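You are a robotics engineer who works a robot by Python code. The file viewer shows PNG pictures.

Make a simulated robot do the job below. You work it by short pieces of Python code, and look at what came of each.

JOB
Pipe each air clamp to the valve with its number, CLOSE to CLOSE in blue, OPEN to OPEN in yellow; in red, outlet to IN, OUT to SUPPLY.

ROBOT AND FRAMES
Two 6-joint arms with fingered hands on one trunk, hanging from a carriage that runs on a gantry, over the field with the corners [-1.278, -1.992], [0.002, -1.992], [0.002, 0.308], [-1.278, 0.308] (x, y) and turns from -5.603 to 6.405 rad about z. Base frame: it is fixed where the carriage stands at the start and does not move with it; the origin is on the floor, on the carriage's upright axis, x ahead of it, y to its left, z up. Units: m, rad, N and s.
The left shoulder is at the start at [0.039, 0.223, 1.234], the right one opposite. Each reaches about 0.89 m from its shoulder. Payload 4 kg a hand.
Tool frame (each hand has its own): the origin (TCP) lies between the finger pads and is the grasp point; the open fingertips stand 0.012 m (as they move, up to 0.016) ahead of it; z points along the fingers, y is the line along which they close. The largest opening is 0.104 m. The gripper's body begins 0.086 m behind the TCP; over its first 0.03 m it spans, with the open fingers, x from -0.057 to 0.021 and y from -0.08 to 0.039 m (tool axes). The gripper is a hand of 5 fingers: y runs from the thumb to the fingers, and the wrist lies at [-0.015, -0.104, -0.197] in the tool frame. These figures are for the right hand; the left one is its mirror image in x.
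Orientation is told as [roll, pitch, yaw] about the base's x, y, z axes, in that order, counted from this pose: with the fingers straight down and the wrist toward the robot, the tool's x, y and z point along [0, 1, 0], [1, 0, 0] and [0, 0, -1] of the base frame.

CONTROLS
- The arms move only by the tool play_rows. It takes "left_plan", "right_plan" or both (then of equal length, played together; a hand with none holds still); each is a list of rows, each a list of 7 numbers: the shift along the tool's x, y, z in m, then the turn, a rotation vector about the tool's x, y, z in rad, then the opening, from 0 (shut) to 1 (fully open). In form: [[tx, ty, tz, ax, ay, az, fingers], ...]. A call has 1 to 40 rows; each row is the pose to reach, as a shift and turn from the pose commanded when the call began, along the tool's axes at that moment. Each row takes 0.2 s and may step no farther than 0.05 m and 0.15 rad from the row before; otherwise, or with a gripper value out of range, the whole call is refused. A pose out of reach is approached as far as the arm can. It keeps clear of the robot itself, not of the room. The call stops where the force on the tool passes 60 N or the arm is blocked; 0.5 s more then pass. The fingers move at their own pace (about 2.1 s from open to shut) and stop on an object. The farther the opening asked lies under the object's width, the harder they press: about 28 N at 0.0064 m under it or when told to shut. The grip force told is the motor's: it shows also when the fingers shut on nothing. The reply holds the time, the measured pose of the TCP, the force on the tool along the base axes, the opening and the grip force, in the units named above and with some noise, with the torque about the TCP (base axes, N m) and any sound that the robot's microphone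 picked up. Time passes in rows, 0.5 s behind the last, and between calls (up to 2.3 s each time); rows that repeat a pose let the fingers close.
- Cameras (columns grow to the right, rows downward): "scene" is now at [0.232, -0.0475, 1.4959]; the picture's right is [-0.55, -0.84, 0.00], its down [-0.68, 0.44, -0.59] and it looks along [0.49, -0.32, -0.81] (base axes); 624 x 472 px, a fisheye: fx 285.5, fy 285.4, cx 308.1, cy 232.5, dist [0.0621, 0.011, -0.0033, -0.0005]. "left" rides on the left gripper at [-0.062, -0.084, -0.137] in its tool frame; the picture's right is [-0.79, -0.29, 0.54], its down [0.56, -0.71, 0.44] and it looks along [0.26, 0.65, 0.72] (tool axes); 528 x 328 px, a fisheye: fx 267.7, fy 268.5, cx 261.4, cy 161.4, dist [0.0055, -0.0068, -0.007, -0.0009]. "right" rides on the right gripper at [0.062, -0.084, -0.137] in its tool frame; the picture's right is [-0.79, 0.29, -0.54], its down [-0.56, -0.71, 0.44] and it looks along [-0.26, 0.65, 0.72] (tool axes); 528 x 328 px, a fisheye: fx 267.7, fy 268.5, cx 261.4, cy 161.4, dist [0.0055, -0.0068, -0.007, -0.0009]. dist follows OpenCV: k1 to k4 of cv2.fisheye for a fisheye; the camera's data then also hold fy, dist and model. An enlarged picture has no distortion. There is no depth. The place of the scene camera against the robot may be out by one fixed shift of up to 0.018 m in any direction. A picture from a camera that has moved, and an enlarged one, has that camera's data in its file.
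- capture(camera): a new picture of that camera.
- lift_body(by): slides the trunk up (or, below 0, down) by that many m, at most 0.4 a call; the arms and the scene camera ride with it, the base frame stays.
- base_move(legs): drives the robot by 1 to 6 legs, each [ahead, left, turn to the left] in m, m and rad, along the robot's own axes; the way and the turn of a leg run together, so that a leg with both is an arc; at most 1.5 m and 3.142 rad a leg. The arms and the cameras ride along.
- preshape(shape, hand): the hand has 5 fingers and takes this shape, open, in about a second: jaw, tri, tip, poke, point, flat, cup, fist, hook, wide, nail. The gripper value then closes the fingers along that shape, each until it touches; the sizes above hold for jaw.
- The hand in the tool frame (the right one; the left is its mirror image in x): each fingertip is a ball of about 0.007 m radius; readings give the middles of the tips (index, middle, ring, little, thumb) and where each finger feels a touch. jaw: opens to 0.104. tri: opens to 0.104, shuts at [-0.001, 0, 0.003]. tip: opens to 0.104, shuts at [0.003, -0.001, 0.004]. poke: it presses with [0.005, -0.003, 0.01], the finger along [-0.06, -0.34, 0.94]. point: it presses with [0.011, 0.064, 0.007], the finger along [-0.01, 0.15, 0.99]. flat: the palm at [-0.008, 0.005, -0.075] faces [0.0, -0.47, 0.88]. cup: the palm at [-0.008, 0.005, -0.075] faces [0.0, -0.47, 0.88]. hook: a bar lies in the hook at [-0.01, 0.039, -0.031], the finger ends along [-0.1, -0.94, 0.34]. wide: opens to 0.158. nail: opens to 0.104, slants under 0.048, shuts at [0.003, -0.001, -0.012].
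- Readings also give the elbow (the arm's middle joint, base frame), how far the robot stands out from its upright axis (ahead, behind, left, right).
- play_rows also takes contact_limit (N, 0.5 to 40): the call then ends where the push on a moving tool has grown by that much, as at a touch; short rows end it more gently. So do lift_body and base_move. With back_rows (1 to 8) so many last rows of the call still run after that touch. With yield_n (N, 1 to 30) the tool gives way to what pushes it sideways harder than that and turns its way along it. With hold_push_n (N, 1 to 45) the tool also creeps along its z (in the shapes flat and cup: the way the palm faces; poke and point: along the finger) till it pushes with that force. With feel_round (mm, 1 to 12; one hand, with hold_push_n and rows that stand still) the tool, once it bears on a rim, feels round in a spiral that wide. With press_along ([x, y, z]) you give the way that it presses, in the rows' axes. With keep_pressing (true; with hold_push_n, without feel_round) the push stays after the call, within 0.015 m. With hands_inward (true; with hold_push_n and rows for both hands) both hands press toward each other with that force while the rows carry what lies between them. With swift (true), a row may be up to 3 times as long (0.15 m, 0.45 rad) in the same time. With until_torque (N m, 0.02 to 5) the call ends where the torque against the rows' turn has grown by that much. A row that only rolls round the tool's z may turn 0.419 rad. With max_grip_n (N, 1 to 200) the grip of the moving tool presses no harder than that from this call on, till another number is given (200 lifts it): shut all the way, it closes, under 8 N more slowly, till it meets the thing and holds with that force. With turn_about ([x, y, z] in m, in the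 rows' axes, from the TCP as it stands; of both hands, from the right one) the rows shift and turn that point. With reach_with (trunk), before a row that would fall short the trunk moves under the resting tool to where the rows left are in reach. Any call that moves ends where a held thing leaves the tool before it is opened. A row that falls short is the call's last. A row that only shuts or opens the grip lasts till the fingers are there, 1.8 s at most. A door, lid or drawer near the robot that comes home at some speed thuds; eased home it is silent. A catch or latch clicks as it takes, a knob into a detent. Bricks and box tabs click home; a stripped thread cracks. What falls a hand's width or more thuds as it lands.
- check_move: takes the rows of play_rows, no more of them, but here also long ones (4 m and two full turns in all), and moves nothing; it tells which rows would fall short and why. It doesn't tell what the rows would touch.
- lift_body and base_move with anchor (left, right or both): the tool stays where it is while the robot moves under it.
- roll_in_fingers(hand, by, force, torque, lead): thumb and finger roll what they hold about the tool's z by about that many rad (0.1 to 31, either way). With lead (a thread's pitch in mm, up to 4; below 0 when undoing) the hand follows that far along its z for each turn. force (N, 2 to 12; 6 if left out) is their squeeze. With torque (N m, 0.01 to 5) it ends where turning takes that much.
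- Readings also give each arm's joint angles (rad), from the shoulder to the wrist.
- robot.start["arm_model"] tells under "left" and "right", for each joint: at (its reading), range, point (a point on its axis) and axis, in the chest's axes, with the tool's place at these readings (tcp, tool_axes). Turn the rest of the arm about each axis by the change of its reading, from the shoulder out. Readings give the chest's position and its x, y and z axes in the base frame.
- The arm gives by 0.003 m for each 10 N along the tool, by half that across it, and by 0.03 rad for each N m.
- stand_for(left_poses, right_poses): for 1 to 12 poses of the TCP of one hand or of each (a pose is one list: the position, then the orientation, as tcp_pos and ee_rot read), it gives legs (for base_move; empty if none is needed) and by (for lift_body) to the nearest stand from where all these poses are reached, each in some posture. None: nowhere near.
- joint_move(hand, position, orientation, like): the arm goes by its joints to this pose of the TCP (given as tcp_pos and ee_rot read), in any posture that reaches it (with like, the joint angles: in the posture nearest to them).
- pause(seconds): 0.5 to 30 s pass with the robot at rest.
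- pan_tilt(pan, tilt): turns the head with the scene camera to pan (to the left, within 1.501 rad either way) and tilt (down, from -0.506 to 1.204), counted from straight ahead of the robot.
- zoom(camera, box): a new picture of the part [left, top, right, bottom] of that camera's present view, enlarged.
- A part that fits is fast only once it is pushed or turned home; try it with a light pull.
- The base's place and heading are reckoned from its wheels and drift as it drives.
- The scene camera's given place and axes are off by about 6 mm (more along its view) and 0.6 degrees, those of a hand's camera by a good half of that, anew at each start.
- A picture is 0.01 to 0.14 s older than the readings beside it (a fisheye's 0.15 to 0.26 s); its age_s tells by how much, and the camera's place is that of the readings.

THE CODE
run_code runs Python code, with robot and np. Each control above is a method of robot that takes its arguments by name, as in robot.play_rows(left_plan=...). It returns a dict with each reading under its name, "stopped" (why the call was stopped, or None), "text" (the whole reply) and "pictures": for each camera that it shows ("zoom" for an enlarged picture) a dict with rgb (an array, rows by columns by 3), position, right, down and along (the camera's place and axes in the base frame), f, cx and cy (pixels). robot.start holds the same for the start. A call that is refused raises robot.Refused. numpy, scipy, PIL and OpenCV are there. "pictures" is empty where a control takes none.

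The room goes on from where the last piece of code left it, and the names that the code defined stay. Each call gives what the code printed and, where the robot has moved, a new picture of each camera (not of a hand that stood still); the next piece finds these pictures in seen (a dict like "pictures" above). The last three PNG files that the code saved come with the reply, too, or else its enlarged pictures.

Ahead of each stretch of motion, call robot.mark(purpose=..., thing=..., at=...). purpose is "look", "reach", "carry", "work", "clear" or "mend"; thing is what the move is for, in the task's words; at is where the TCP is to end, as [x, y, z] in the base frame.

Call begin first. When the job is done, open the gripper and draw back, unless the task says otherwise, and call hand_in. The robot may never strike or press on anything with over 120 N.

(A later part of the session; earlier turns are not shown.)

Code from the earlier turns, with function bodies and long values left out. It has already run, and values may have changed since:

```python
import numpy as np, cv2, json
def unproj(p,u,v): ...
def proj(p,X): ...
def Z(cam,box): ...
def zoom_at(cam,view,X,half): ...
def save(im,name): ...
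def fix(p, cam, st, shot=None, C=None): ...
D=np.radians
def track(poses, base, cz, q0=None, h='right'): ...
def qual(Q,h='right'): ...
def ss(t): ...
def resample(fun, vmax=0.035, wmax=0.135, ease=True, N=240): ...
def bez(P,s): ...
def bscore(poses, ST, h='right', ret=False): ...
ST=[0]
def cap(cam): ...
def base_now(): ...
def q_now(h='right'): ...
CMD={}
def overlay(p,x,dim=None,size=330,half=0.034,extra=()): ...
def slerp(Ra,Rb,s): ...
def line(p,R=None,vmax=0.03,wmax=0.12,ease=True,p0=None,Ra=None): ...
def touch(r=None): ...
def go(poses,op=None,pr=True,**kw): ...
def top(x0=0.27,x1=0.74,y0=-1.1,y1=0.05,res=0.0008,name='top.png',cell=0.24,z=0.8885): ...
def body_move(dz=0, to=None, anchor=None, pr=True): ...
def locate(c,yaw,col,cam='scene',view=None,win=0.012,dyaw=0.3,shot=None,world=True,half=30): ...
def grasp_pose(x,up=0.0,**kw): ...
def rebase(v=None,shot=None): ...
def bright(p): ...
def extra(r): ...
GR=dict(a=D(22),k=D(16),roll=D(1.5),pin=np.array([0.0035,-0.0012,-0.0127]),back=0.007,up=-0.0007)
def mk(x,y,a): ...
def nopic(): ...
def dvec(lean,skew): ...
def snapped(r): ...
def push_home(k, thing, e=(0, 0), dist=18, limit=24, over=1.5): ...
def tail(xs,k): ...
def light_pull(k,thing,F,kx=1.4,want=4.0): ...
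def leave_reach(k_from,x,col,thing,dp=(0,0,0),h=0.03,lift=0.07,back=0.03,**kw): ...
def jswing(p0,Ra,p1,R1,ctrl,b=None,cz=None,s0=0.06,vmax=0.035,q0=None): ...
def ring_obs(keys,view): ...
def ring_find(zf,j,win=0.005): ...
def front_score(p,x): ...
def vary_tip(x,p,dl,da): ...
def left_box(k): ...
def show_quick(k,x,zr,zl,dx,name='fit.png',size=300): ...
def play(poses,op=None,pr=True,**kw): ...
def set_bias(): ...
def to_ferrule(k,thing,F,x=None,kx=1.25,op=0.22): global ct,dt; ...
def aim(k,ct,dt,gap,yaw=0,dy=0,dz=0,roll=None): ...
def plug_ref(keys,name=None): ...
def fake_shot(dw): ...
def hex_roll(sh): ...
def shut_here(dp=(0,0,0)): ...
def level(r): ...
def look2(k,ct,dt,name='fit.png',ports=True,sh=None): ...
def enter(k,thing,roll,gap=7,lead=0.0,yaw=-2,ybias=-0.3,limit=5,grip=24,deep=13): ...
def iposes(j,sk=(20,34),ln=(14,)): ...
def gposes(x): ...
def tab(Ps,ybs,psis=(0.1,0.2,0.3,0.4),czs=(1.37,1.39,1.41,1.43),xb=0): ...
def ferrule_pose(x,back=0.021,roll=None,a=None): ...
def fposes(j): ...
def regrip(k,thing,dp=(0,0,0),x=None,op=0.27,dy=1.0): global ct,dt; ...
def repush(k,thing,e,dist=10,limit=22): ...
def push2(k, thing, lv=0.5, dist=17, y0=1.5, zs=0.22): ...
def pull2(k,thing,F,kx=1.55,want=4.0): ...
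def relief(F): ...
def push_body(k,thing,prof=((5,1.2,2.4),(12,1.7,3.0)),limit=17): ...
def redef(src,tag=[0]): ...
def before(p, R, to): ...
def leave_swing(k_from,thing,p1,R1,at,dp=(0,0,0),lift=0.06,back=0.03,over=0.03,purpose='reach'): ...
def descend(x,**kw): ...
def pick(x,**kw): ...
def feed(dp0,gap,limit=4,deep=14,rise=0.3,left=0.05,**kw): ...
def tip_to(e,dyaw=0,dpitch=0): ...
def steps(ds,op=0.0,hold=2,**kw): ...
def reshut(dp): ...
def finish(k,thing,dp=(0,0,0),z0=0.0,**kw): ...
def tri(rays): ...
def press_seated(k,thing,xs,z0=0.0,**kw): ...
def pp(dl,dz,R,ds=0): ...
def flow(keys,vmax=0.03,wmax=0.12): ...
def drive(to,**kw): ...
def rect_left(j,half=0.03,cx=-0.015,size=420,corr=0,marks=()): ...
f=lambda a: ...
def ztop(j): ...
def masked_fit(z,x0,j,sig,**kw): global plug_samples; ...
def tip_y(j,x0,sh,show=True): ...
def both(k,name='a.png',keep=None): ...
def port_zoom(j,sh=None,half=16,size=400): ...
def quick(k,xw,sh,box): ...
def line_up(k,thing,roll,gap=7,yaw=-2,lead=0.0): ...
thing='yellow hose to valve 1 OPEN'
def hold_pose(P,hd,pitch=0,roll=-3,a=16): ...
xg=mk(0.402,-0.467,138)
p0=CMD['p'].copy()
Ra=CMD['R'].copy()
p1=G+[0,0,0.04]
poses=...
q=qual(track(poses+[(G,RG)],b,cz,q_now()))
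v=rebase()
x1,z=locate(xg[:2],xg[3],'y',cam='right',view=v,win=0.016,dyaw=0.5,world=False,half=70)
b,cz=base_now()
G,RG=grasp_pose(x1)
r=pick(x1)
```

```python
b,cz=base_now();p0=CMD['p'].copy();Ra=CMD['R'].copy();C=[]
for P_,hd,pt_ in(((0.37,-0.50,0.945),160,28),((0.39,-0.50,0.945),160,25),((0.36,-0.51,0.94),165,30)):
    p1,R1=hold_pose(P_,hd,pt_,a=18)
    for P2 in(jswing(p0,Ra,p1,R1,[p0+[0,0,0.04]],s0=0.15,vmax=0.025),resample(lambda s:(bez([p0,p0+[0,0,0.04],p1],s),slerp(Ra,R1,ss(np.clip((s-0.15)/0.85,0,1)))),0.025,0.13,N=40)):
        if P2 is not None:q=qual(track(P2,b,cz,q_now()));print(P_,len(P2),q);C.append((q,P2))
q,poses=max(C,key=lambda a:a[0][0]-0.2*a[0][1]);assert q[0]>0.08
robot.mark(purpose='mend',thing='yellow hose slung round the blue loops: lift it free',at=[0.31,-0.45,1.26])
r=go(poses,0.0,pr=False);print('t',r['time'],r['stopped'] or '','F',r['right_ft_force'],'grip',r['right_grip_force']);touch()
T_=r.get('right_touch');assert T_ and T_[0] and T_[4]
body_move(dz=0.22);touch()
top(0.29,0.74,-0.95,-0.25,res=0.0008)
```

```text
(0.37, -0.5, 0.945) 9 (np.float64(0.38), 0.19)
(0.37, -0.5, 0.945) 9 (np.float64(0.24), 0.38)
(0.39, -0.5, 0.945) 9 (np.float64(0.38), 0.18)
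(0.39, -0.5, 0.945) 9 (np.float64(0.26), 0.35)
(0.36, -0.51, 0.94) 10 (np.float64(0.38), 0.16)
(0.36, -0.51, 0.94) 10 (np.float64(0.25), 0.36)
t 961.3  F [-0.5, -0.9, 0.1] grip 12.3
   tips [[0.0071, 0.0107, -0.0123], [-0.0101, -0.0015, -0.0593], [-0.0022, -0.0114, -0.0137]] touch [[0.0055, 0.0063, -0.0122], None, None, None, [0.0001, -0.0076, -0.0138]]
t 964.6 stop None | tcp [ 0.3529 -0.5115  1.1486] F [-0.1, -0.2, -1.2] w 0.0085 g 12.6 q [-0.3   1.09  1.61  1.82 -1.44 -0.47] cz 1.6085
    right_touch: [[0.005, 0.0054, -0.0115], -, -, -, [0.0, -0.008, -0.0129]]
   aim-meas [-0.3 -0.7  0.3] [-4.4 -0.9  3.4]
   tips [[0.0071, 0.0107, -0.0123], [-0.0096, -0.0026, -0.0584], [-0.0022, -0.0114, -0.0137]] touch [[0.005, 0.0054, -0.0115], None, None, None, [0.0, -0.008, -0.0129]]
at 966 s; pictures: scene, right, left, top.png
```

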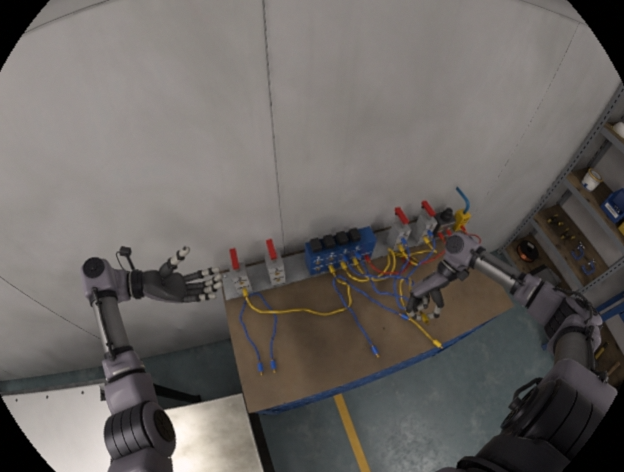

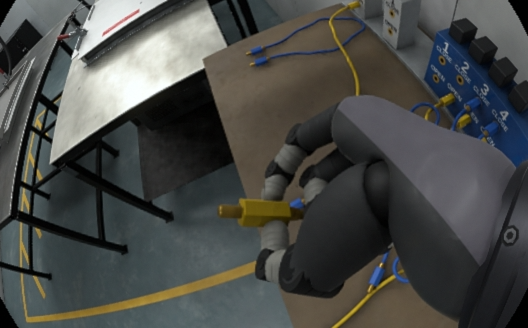

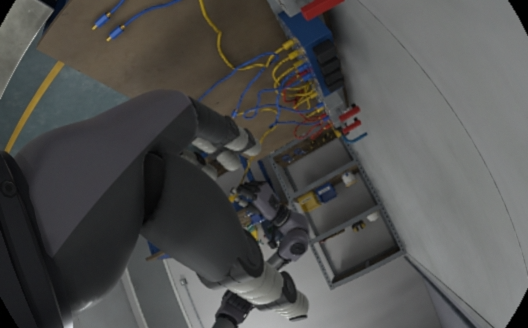

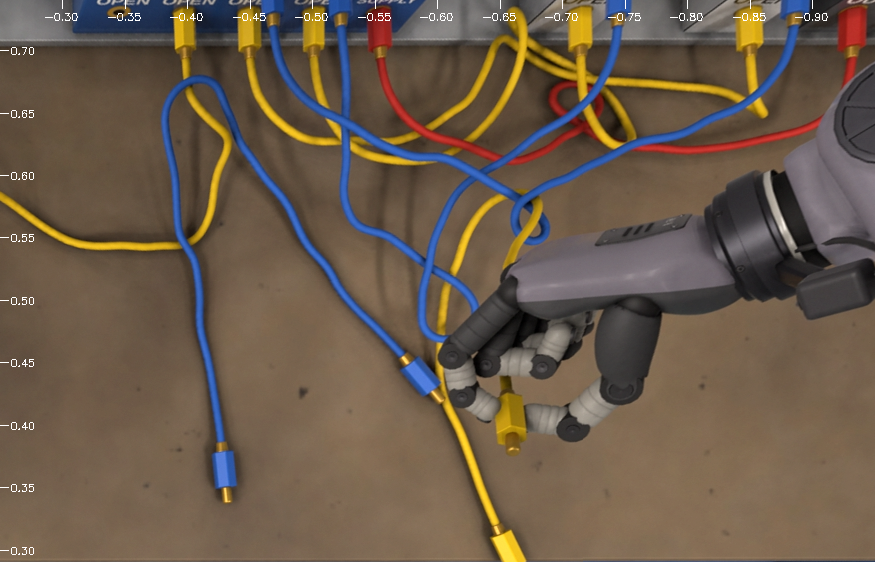

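```python
vs=fix(cap('scene'),'scene',ST[0]);zs_=fix(zoom_at('scene',vs,np.array([0.55,-0.62,0.91]),24),'scene',ST[0]);save(bright(zs_)['rgb'],'t1.png')
vl=fix(cap('left'),'left',ST[0]);zl_=fix(zoom_at('left',vl,np.array([0.53,-0.61,0.93]),28),'left',ST[0]);save(bright(zl_)['rgb'],'t3.png')
save(bright(zoom_at('scene',vs,np.array([0.33,-0.65,0.89]),20))['rgb'],'t2.png')
```

```text
at 970 s; pictures: t1.png, t3.png, t2.png
```

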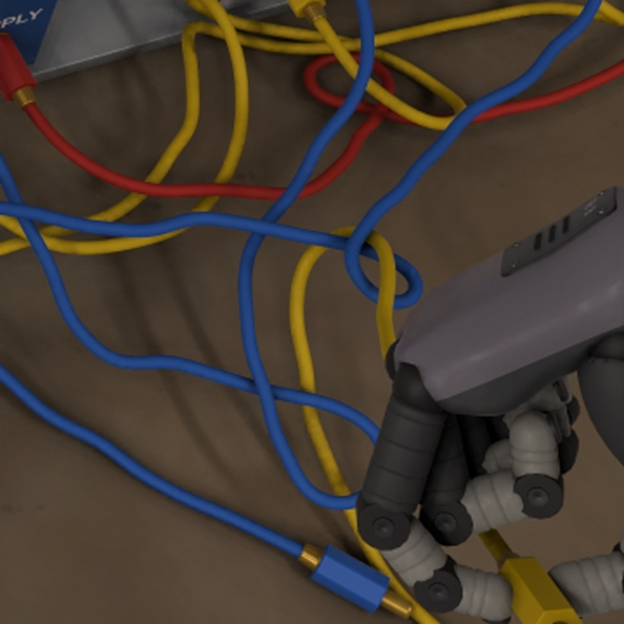

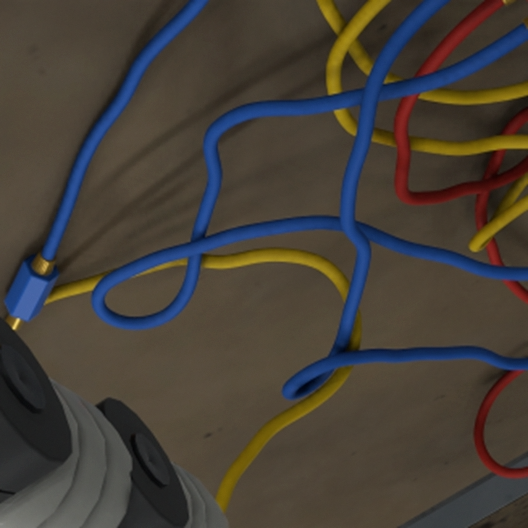

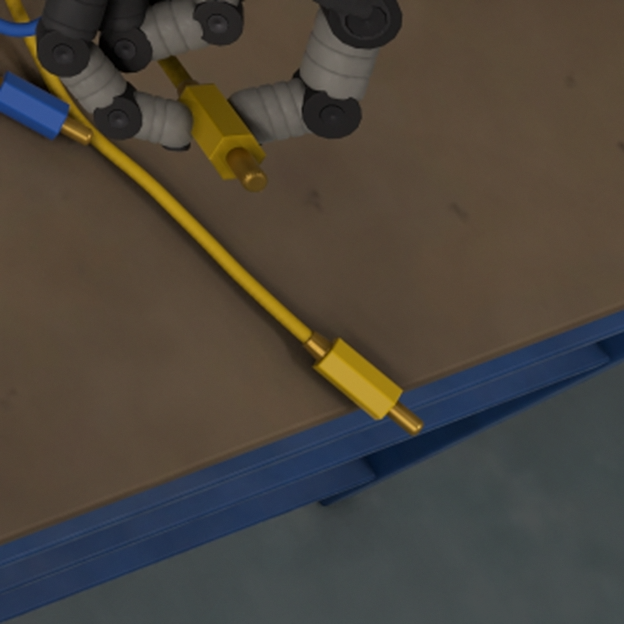

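```python
b,cz=base_now()
for P_ in((0.42,-0.55,1.17),(0.45,-0.55,1.20),(0.42,-0.60,1.17)):
    for hd in(185,200,215):print(P_,hd,[round(float(qual(track([hold_pose(P_,hd,pt_,a=18)],b,cz))[0]),2) for pt_ in(5,15,25,35)])
nopic()
```

```text
(0.42, -0.55, 1.17) 185 [0.67, 0.34, 0.09, -9.0]
(0.42, -0.55, 1.17) 200 [0.41, 0.13, -9.0, -9.0]
(0.42, -0.55, 1.17) 215 [0.2, -9.0, -9.0, -9.0]
(0.45, -0.55, 1.2) 185 [0.54, 0.23, -9.0, -9.0]
(0.45, -0.55, 1.2) 200 [0.29, 0.03, -9.0, -9.0]
(0.45, -0.55, 1.2) 215 [0.09, -9.0, -9.0, -9.0]
(0.42, -0.6, 1.17) 185 [0.64, 0.31, 0.06, -9.0]
(0.42, -0.6, 1.17) 200 [0.4, 0.13, -9.0, -9.0]
(0.42, -0.6, 1.17) 215 [0.22, -9.0, -9.0, -9.0]
at 970 s; pictures: n.png
```

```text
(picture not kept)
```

```python
import inspect
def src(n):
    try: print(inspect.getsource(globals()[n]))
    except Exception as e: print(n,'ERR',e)
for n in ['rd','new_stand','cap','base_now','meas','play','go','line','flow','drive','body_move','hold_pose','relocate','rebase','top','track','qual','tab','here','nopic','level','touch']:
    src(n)
```

```text
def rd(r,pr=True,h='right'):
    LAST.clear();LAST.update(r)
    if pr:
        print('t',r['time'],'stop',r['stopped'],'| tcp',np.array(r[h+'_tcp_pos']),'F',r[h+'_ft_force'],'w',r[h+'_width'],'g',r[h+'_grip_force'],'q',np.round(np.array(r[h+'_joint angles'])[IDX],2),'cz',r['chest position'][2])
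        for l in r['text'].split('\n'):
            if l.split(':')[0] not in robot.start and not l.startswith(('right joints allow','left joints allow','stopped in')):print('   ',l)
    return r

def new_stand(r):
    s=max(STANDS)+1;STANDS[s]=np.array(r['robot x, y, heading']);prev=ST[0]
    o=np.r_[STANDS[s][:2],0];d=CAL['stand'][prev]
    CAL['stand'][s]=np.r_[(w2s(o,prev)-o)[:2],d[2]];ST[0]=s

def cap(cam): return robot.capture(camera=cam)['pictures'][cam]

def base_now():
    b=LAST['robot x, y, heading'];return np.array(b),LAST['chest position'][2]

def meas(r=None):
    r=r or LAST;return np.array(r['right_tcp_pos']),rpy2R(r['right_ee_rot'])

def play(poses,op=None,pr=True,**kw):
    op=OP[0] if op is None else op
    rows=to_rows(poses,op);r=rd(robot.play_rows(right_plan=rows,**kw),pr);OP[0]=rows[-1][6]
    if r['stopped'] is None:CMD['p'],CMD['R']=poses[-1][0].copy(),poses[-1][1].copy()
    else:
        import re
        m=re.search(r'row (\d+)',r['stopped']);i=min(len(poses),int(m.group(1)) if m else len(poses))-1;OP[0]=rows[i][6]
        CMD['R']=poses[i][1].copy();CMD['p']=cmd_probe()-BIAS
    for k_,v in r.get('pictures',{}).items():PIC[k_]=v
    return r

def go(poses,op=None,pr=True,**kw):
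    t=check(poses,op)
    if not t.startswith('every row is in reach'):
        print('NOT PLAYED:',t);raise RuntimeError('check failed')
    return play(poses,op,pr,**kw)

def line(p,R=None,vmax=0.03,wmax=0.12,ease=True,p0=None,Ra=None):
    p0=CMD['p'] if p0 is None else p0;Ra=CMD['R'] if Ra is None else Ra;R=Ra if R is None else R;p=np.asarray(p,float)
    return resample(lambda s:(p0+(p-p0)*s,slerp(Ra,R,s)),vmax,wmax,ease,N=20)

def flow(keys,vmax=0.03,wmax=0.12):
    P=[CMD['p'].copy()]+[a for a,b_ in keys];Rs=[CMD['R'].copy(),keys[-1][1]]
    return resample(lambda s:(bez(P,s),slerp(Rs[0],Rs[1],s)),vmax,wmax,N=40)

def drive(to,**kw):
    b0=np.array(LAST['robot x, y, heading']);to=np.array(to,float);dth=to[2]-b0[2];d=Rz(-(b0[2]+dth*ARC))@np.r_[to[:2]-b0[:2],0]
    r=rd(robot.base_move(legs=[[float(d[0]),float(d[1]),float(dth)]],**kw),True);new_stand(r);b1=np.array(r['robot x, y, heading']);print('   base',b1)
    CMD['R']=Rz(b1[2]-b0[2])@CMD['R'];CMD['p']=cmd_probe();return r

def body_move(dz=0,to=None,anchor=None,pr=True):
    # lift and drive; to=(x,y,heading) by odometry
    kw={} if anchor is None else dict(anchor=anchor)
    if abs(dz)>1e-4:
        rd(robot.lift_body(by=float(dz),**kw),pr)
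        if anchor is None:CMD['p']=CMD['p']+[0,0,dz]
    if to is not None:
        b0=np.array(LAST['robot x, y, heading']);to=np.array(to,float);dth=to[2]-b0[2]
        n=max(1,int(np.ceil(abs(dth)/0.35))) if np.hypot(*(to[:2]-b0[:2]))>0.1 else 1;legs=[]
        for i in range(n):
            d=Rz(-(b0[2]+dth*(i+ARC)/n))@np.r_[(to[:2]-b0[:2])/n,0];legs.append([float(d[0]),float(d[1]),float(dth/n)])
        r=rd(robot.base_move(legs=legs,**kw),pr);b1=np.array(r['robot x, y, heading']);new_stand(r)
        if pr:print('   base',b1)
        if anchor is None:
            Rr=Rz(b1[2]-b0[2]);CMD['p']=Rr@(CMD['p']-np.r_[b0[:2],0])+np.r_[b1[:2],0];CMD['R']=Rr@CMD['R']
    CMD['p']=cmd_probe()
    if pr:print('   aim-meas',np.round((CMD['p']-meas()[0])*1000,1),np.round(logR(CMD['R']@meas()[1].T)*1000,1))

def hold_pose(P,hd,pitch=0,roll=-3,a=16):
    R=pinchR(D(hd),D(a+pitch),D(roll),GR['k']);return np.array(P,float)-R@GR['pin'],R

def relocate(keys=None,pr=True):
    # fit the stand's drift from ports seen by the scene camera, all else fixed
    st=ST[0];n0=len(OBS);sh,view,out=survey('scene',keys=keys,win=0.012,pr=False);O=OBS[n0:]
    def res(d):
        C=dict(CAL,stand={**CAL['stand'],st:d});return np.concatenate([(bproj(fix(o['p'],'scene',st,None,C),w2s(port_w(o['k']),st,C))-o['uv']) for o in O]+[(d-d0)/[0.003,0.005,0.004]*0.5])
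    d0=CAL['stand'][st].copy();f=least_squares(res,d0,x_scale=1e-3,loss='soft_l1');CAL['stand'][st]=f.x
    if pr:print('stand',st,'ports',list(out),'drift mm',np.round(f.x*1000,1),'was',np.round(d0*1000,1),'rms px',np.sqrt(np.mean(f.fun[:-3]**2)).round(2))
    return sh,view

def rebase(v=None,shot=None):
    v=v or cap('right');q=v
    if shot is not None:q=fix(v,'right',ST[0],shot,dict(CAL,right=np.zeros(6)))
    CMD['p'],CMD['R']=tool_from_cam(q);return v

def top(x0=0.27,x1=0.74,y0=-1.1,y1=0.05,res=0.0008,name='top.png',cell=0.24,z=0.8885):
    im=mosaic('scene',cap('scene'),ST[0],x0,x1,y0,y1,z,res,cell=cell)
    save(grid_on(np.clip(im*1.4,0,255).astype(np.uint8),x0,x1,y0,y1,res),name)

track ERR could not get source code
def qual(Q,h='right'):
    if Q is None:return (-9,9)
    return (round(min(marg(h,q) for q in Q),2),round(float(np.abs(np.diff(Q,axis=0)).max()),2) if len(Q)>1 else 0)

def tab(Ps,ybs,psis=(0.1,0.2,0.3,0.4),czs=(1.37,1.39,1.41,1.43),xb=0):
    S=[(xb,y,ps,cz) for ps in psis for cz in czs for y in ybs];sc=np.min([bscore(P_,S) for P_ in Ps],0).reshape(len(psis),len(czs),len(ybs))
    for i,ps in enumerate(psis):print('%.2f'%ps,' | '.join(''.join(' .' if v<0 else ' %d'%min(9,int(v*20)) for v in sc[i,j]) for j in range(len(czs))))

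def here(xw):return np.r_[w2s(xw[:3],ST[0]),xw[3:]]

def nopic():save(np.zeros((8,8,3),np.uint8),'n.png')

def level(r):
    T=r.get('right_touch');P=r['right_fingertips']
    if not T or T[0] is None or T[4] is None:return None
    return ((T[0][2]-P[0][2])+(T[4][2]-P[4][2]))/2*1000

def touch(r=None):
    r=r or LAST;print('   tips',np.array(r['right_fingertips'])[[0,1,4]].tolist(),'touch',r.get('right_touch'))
at 970 s; pictures: none, as the robot has not moved
```

```python
v=cap('scene');save(cv2.resize(v['rgb'],None,fx=2,fy=2,interpolation=cv2.INTER_CUBIC),'s.png')
top(0.22,0.74,-0.95,-0.25,res=0.0007)
vr=cap('right');save(cv2.resize(vr['rgb'],None,fx=2,fy=2,interpolation=cv2.INTER_CUBIC),'r.png')
```

```text
at 970 s; pictures: s.png, top.png, r.png
```

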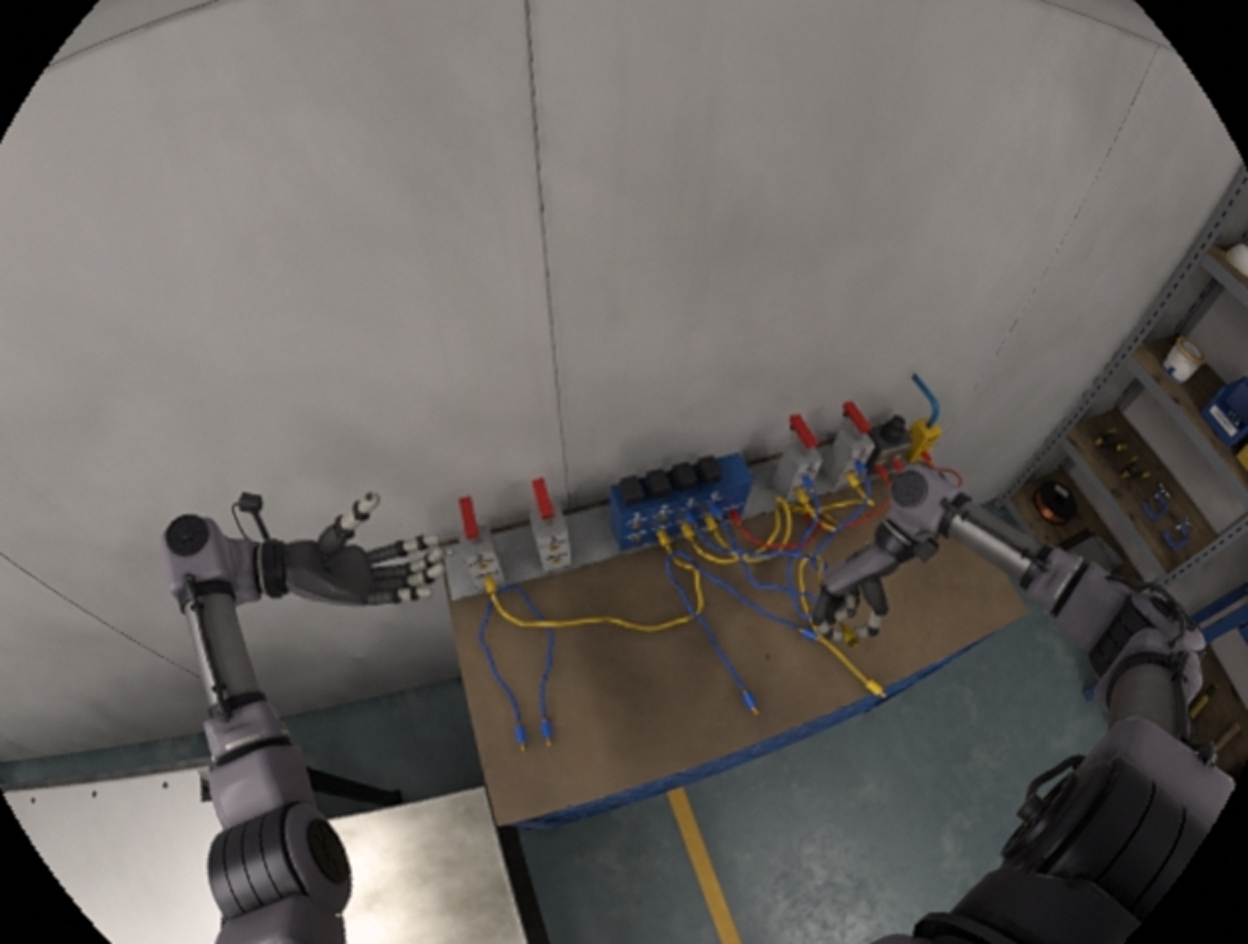

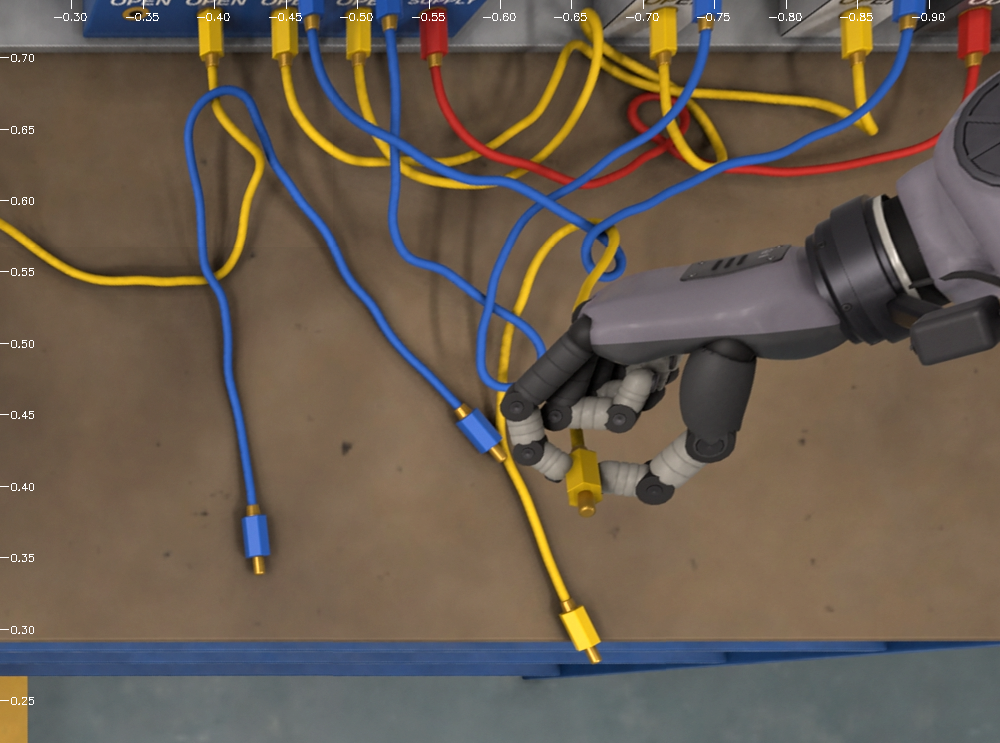

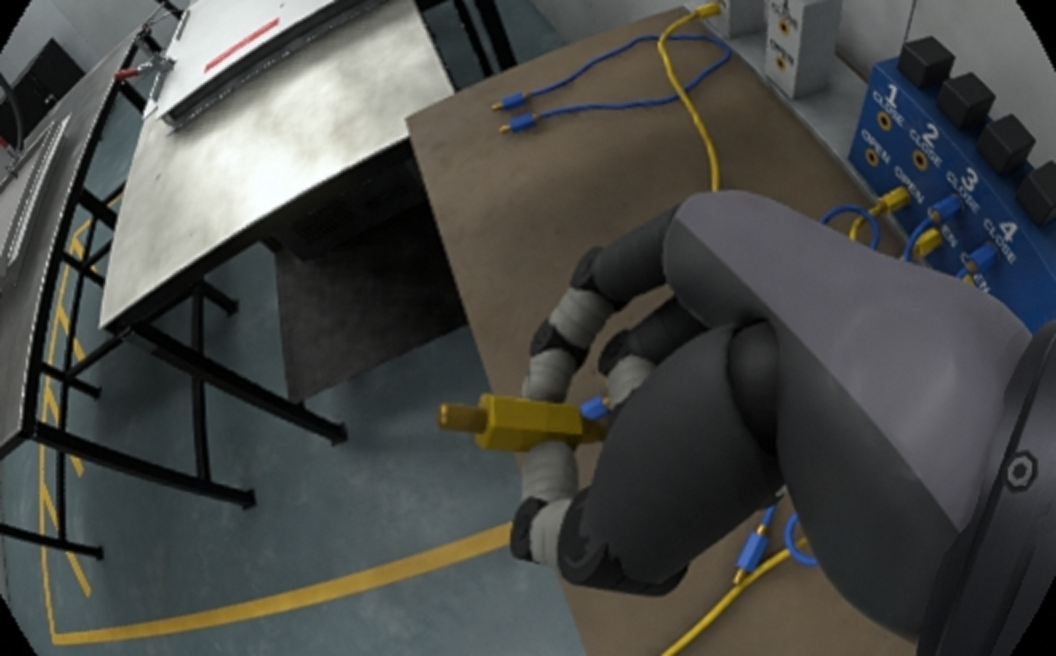

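```python
z=Z('scene',[385,255,435,305]);save(cv2.resize(bright(z)['rgb'],(900,900),interpolation=cv2.INTER_CUBIC),'a.png')
vl=cap('left');save(cv2.resize(vl['rgb'],None,fx=2,fy=2,interpolation=cv2.INTER_CUBIC),'l.png')
vf=fix(vl,'left',ST[0]);zl=zoom_at('left',vf,np.array([0.53,-0.63,0.97]),45);save(cv2.resize(bright(zl)['rgb'],(900,900),interpolation=cv2.INTER_CUBIC),'b.png')
```

```text
at 970 s; pictures: a.png, l.png, b.png
```

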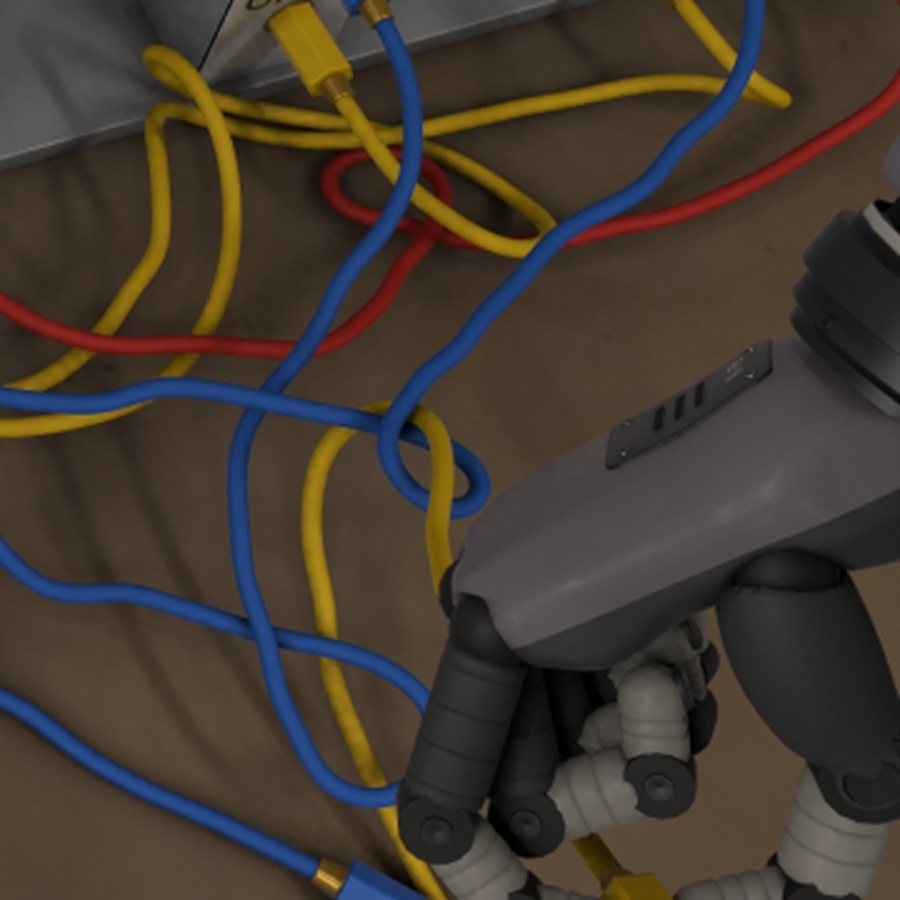

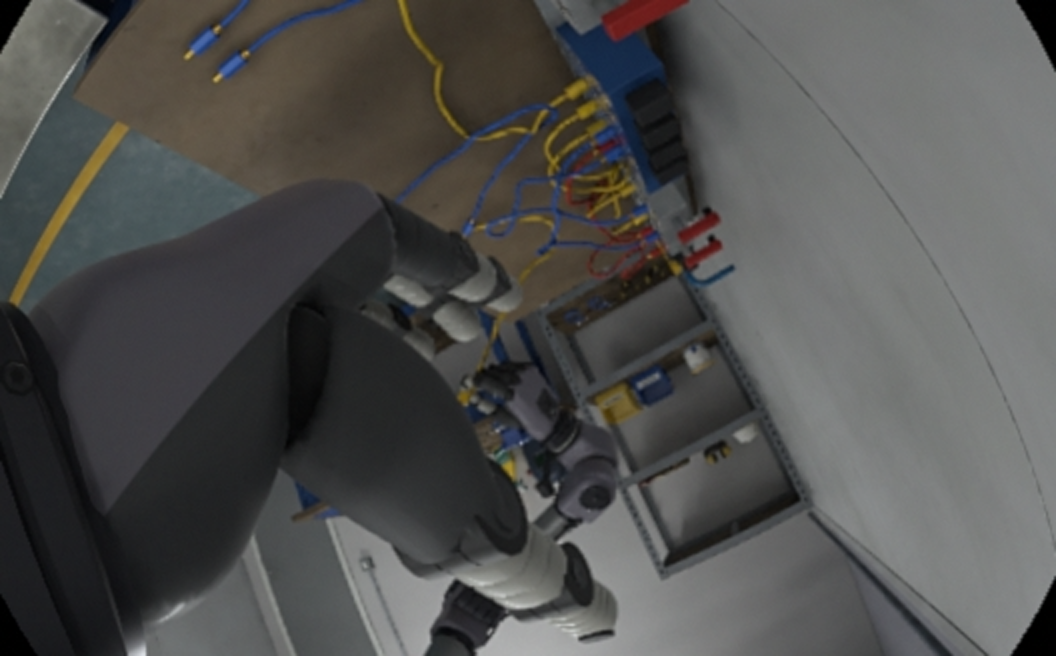

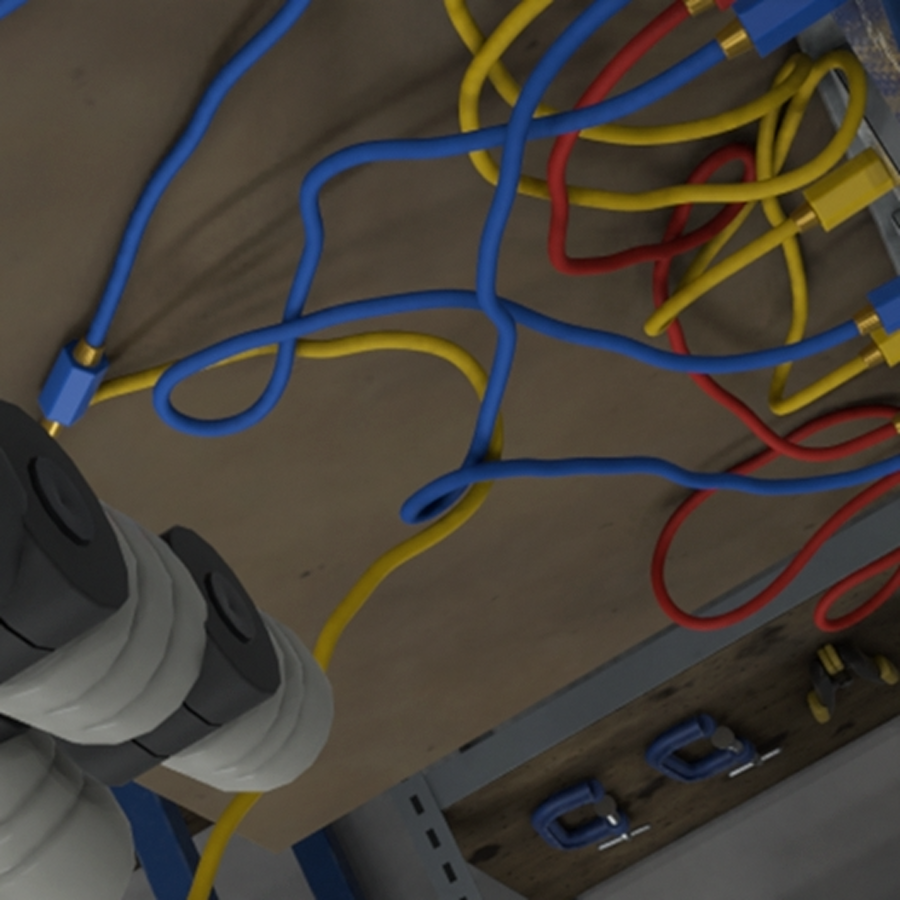

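```python
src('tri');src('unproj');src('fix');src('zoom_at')
zs_=fix(z,'scene',ST[0]);zl_=fix(zl,'left',ST[0])
print(zs_['rgb'].shape,zl_['rgb'].shape)
def T2(a,b):
    sa=zs_['rgb'].shape[1]/900;sb=zl_['rgb'].shape[1]/900;sa2=zs_['rgb'].shape[0]/900;sb2=zl_['rgb'].shape[0]/900
    return tri([unproj(zs_,a[0]*sa,a[1]*sa2),unproj(zl_,b[0]*sb,b[1]*sb2)])
for n,a,b in [('BDxBC',(255,402),(497,305)),('BD neck',(393,425),(478,465)),('horn tip',(470,505),(412,518)),('BC cross',(262,632),(295,325)),('BBplug rear',(325,875),(88,352)),('yellow U',(390,408),(495,440))]:
    print(n,T2(a,b))
```

```text
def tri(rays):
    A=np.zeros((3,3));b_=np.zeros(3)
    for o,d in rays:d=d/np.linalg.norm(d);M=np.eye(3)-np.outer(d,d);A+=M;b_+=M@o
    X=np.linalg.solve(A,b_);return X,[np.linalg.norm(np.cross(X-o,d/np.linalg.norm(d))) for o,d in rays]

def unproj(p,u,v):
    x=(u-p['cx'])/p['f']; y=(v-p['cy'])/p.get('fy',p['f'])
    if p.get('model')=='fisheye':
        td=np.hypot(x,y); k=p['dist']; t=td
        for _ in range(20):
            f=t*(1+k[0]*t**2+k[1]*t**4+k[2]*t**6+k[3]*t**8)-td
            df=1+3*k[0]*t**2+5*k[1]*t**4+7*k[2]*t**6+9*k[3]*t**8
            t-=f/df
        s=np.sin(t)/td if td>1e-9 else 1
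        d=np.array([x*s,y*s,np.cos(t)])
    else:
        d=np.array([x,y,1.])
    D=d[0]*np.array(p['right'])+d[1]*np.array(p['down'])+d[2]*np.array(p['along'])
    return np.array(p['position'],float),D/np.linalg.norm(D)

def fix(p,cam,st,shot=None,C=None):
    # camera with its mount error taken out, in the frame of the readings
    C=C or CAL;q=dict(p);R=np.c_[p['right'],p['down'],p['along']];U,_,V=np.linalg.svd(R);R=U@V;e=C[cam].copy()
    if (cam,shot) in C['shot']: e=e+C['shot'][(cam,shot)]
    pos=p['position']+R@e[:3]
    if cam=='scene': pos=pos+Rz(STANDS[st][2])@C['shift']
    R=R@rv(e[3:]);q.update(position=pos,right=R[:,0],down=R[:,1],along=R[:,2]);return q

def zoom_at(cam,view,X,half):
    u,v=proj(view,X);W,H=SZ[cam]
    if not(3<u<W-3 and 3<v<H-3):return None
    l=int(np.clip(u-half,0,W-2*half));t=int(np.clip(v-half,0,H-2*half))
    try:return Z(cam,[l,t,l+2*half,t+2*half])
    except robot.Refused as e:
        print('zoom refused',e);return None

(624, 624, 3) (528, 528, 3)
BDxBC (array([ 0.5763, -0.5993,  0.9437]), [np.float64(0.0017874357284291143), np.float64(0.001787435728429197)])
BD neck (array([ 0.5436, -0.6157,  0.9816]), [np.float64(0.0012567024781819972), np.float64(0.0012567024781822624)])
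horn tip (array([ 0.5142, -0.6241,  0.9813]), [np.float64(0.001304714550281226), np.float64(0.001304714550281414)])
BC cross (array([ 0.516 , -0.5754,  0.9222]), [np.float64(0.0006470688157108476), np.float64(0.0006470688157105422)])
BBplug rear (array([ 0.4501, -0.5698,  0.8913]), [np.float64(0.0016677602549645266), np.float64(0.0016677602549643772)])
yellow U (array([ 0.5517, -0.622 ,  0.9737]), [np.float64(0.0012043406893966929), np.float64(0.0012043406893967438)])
at 970 s; pictures: none, as the robot has not moved
```

```python
b,cz=base_now();q0=q_now();print(np.round(q0,2))
for y in(-0.62,-0.68,-0.74,-0.80):
    for z_ in(1.10,1.2,1.3):
        out=[]
        for hd,pt in((165,30),(180,10),(180,30),(195,10),(195,30)):
            p,R=hold_pose((0.38,y,z_),hd,pt,a=18);P=line(p,R);out.append(qual(track(P,b,cz,q0)))
        print(y,z_,out)
```

```text
[-0.3   1.09  1.61  1.82 -1.44 -0.47]
-0.62 1.1 [(np.float64(0.24), 0.18), (np.float64(0.55), 0.15), (np.float64(0.12), 0.19), (np.float64(0.4), 0.14), (np.float64(0.03), 0.19)]
-0.62 1.2 [(np.float64(0.35), 0.08), (-9, 9), (np.float64(0.13), 0.1), (np.float64(0.54), 0.12), (np.float64(-0.04), 0.12)]
-0.62 1.3 [(-9, 9), (-9, 9), (np.float64(0.34), 0.08), (-9, 9), (np.float64(0.06), 0.08)]
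-0.68 1.1 [(-9, 9), (np.float64(0.46), 0.14), (-9, 9), (np.float64(0.33), 0.18), (-9, 9)]
-0.68 1.2 [(np.float64(0.15), 0.12), (np.float64(0.57), 0.13), (np.float64(0.0), 0.12), (np.float64(0.49), 0.14), (np.float64(-0.1), 0.14)]
-0.68 1.3 [(np.float64(0.35), 0.1), (-9, 9), (np.float64(0.09), 0.08), (-9, 9), (np.float64(-0.07), 0.09)]
-0.74 1.1 [(-9, 9), (-9, 9), (-9, 9), (-9, 9), (-9, 9)]
-0.74 1.2 [(-9, 9), (np.float64(0.38), 0.11), (-9, 9), (np.float64(0.25), 0.13), (-9, 9)]
-0.74 1.3 [(np.float64(-0.06), 0.17), (-9, 9), (np.float64(-0.18), 0.15), (-9, 9), (np.float64(-0.25), 0.13)]
-0.8 1.1 [(-9, 9), (-9, 9), (-9, 9), (-9, 9), (-9, 9)]
-0.8 1.2 [(-9, 9), (-9, 9), (-9, 9), (-9, 9), (-9, 9)]
-0.8 1.3 [(-9, 9), (np.float64(0.1), 0.22), (-9, 9), (np.float64(0.01), 0.17), (-9, 9)]
at 970 s; pictures: none, as the robot has not moved
```

```python
p,R=hold_pose((0.39,-0.68,1.135),190,10,a=18);P=line(p,R,vmax=0.025);print(len(P),qual(track(P,b,cz,q_now())))
robot.mark(purpose='mend',thing='yellow hose of clamp 1: free it from the blue loop',at=p.tolist())
r=go(P,0.0)
def tangle(c=(0.5,-0.63,0.95),hs=32,hl=55,name='a.png'):
    vs=fix(cap('scene'),'scene',ST[0]);a=zoom_at('scene',vs,np.array(c),hs);vl=fix(cap('left'),'left',ST[0]);b_=zoom_at('left',vl,np.array(c),hl)
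    ims=[cv2.resize(bright(q)['rgb'],(640,640),interpolation=cv2.INTER_CUBIC) for q in(a,b_) if q is not None];save(np.hstack(ims),name);return fix(a,'scene',ST[0]),(fix(b_,'left',ST[0]) if b_ is not None else None)
zs_,zl_=tangle()
```

```text
9 (np.float64(0.36), 0.13)
t 973.1 stop None | tcp [ 0.3885 -0.682   1.1207] F [0.4, 0.2, -0.5] w 0.0073 g 12.6 q [-0.04  1.04  1.08  1.56 -1.65 -1.38] cz 1.6086
    right_touch: [[0.0043, 0.0056, -0.0116], -, -, -, [-0.0002, -0.0072, -0.0129]]
at 974 s; pictures: scene, right, a.png
```

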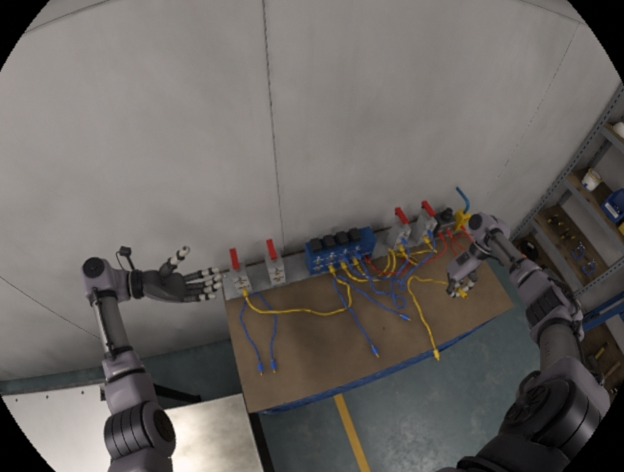

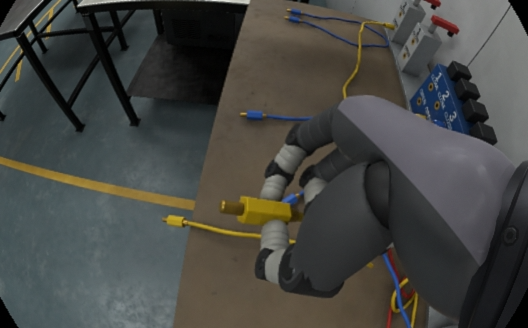

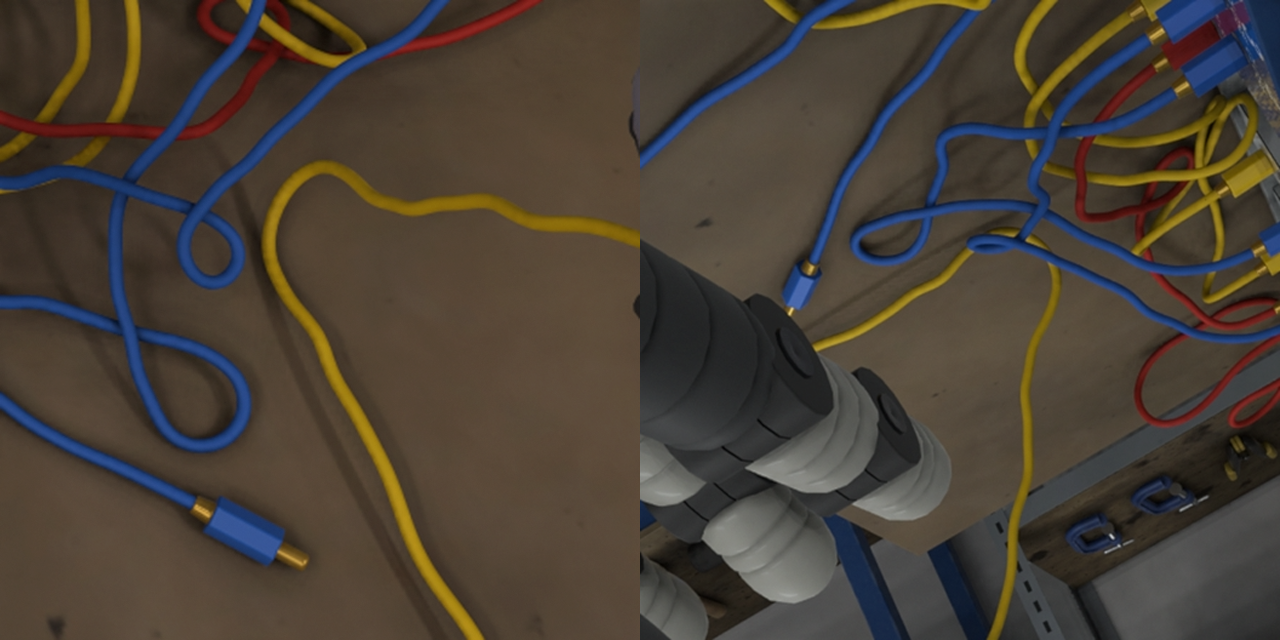

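```python
top(0.20,0.74,-1.0,-0.25,res=0.0007)
vr=fix(cap('right'),'right',ST[0]);zr=zoom_at('right',vr,np.array([0.29,-0.68,0.888]),45);save(bright(zr)['rgb'],'r.png')
def T2(a,b,n=640):
    sa=zs_['rgb'].shape[1]/n;sb=zl_['rgb'].shape[1]/n
    return tri([unproj(zs_,a[0]*sa,a[1]*sa),unproj(zl_,b[0]*sb,b[1]*sb)])
def epi(a,zs=(0.885,0.92,0.96,1.0,1.04,1.08),n=640):
    sa=zs_['rgb'].shape[1]/n;sb=zl_['rgb'].shape[1]/n;o,d=unproj(zs_,a[0]*sa,a[1]*sa)
    for z__ in zs:
        X=o+d*(z__-o[2])/d[2];print('   ',np.round(X,3),np.round(np.array(proj(zl_,X))/sb+[640,0]))
for a in[(325,167),(270,240),(400,510),(490,202),(215,285)]:print(a);epi(a)
```

```text
(325, 167)
    [ 0.577 -0.708  0.885] [1065.  235.]
    [ 0.565 -0.688  0.92 ] [1062.  275.]
    [ 0.551 -0.664  0.96 ] [1058.  324.]
    [ 0.537 -0.641  1.   ] [1053.  377.]
    [ 0.523 -0.618  1.04 ] [1049.  434.]
    [ 0.509 -0.594  1.08 ] [1044.  495.]
(270, 240)
    [ 0.553 -0.665  0.885] [1011.  229.]
    [ 0.541 -0.646  0.92 ] [1008.  271.]
    [ 0.528 -0.624  0.96 ] [1004.  322.]
    [ 0.515 -0.603  1.   ] [1000.  376.]
    [ 0.502 -0.581  1.04 ] [996. 435.]
    [ 0.489 -0.56   1.08 ] [991. 498.]
(400, 510)
    [ 0.426 -0.654  0.885] [839. 328.]
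    [ 0.419 -0.635  0.92 ] [837. 368.]
    [ 0.411 -0.614  0.96 ] [835. 417.]
    [ 0.403 -0.593  1.   ] [833. 469.]
    [ 0.395 -0.572  1.04 ] [830. 526.]
    [ 0.387 -0.551  1.08 ] [827. 587.]
(490, 202)
    [ 0.539 -0.771  0.885] [1046.  301.]
    [ 0.528 -0.748  0.92 ] [1043.  338.]
    [ 0.515 -0.722  0.96 ] [1039.  383.]
    [ 0.503 -0.697  1.   ] [1035.  432.]
    [ 0.49  -0.671  1.04 ] [1031.  484.]
    [ 0.478 -0.645  1.08 ] [1026.  541.]
(215, 285)
    [ 0.541 -0.63   0.885] [975. 217.]
    [ 0.53  -0.612  0.92 ] [972. 260.]
    [ 0.517 -0.592  0.96 ] [968. 313.]
    [ 0.504 -0.572  1.   ] [965. 369.]
    [ 0.492 -0.552  1.04 ] [961. 429.]
    [ 0.479 -0.532  1.08 ] [956. 494.]
at 974 s; pictures: top.png, r.png
```

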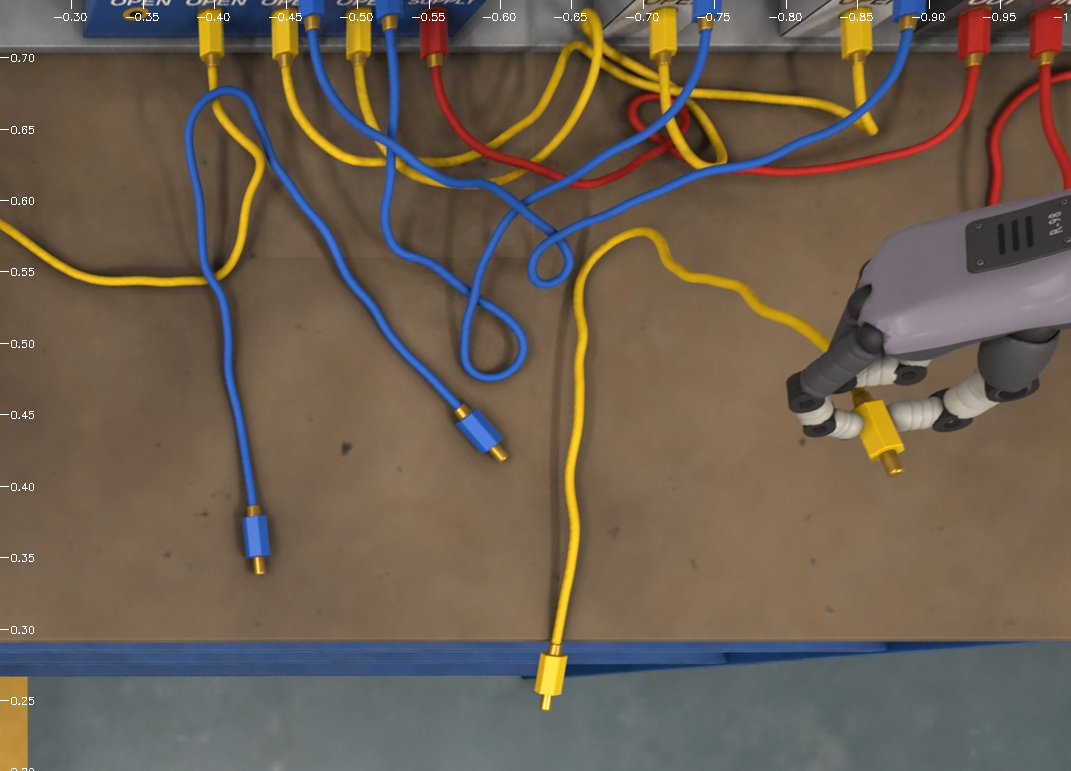

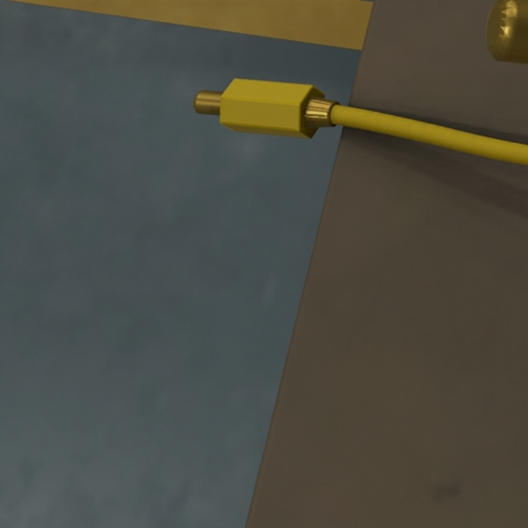

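```python
top(0.25,0.74,-0.55,0.06,res=0.0007)
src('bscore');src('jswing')
for X in[(0.38,-0.2),(0.45,-0.2),(0.52,-0.2),(0.62,-0.2)]:
    out=[]
    for hd in(-40,-20,0,20,40,60,80,100,130,160,180,200):
        x=np.r_[X,0.8885,D(hd),0,0];out.append(bscore(gposes(x),[(0,0.0,0.27,1.39)])[0])
    print(X,np.round(out,2))
```

```text
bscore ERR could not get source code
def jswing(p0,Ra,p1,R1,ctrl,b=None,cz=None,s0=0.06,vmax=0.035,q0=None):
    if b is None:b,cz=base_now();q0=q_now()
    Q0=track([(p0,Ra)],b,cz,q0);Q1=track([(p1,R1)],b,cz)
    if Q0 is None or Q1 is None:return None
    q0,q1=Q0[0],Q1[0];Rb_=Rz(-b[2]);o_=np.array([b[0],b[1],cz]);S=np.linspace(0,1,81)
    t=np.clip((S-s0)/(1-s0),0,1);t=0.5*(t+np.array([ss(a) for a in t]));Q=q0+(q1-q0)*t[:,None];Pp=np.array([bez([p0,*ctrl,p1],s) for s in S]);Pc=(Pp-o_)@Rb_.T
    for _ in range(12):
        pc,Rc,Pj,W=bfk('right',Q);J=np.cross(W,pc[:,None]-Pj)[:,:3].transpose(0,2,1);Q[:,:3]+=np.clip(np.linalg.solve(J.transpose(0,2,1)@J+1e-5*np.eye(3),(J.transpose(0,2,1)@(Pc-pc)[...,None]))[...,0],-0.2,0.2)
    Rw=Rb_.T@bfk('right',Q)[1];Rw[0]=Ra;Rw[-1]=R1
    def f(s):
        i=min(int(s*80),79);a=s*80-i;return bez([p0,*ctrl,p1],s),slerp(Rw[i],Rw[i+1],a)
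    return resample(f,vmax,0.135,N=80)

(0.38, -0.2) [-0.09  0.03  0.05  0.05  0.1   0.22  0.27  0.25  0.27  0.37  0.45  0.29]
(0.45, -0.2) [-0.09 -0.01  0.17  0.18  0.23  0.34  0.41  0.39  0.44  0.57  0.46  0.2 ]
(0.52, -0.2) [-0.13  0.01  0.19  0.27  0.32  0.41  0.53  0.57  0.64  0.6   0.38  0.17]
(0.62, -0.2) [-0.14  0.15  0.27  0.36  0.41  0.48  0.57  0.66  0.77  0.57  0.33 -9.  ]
at 974 s; pictures: top.png
```

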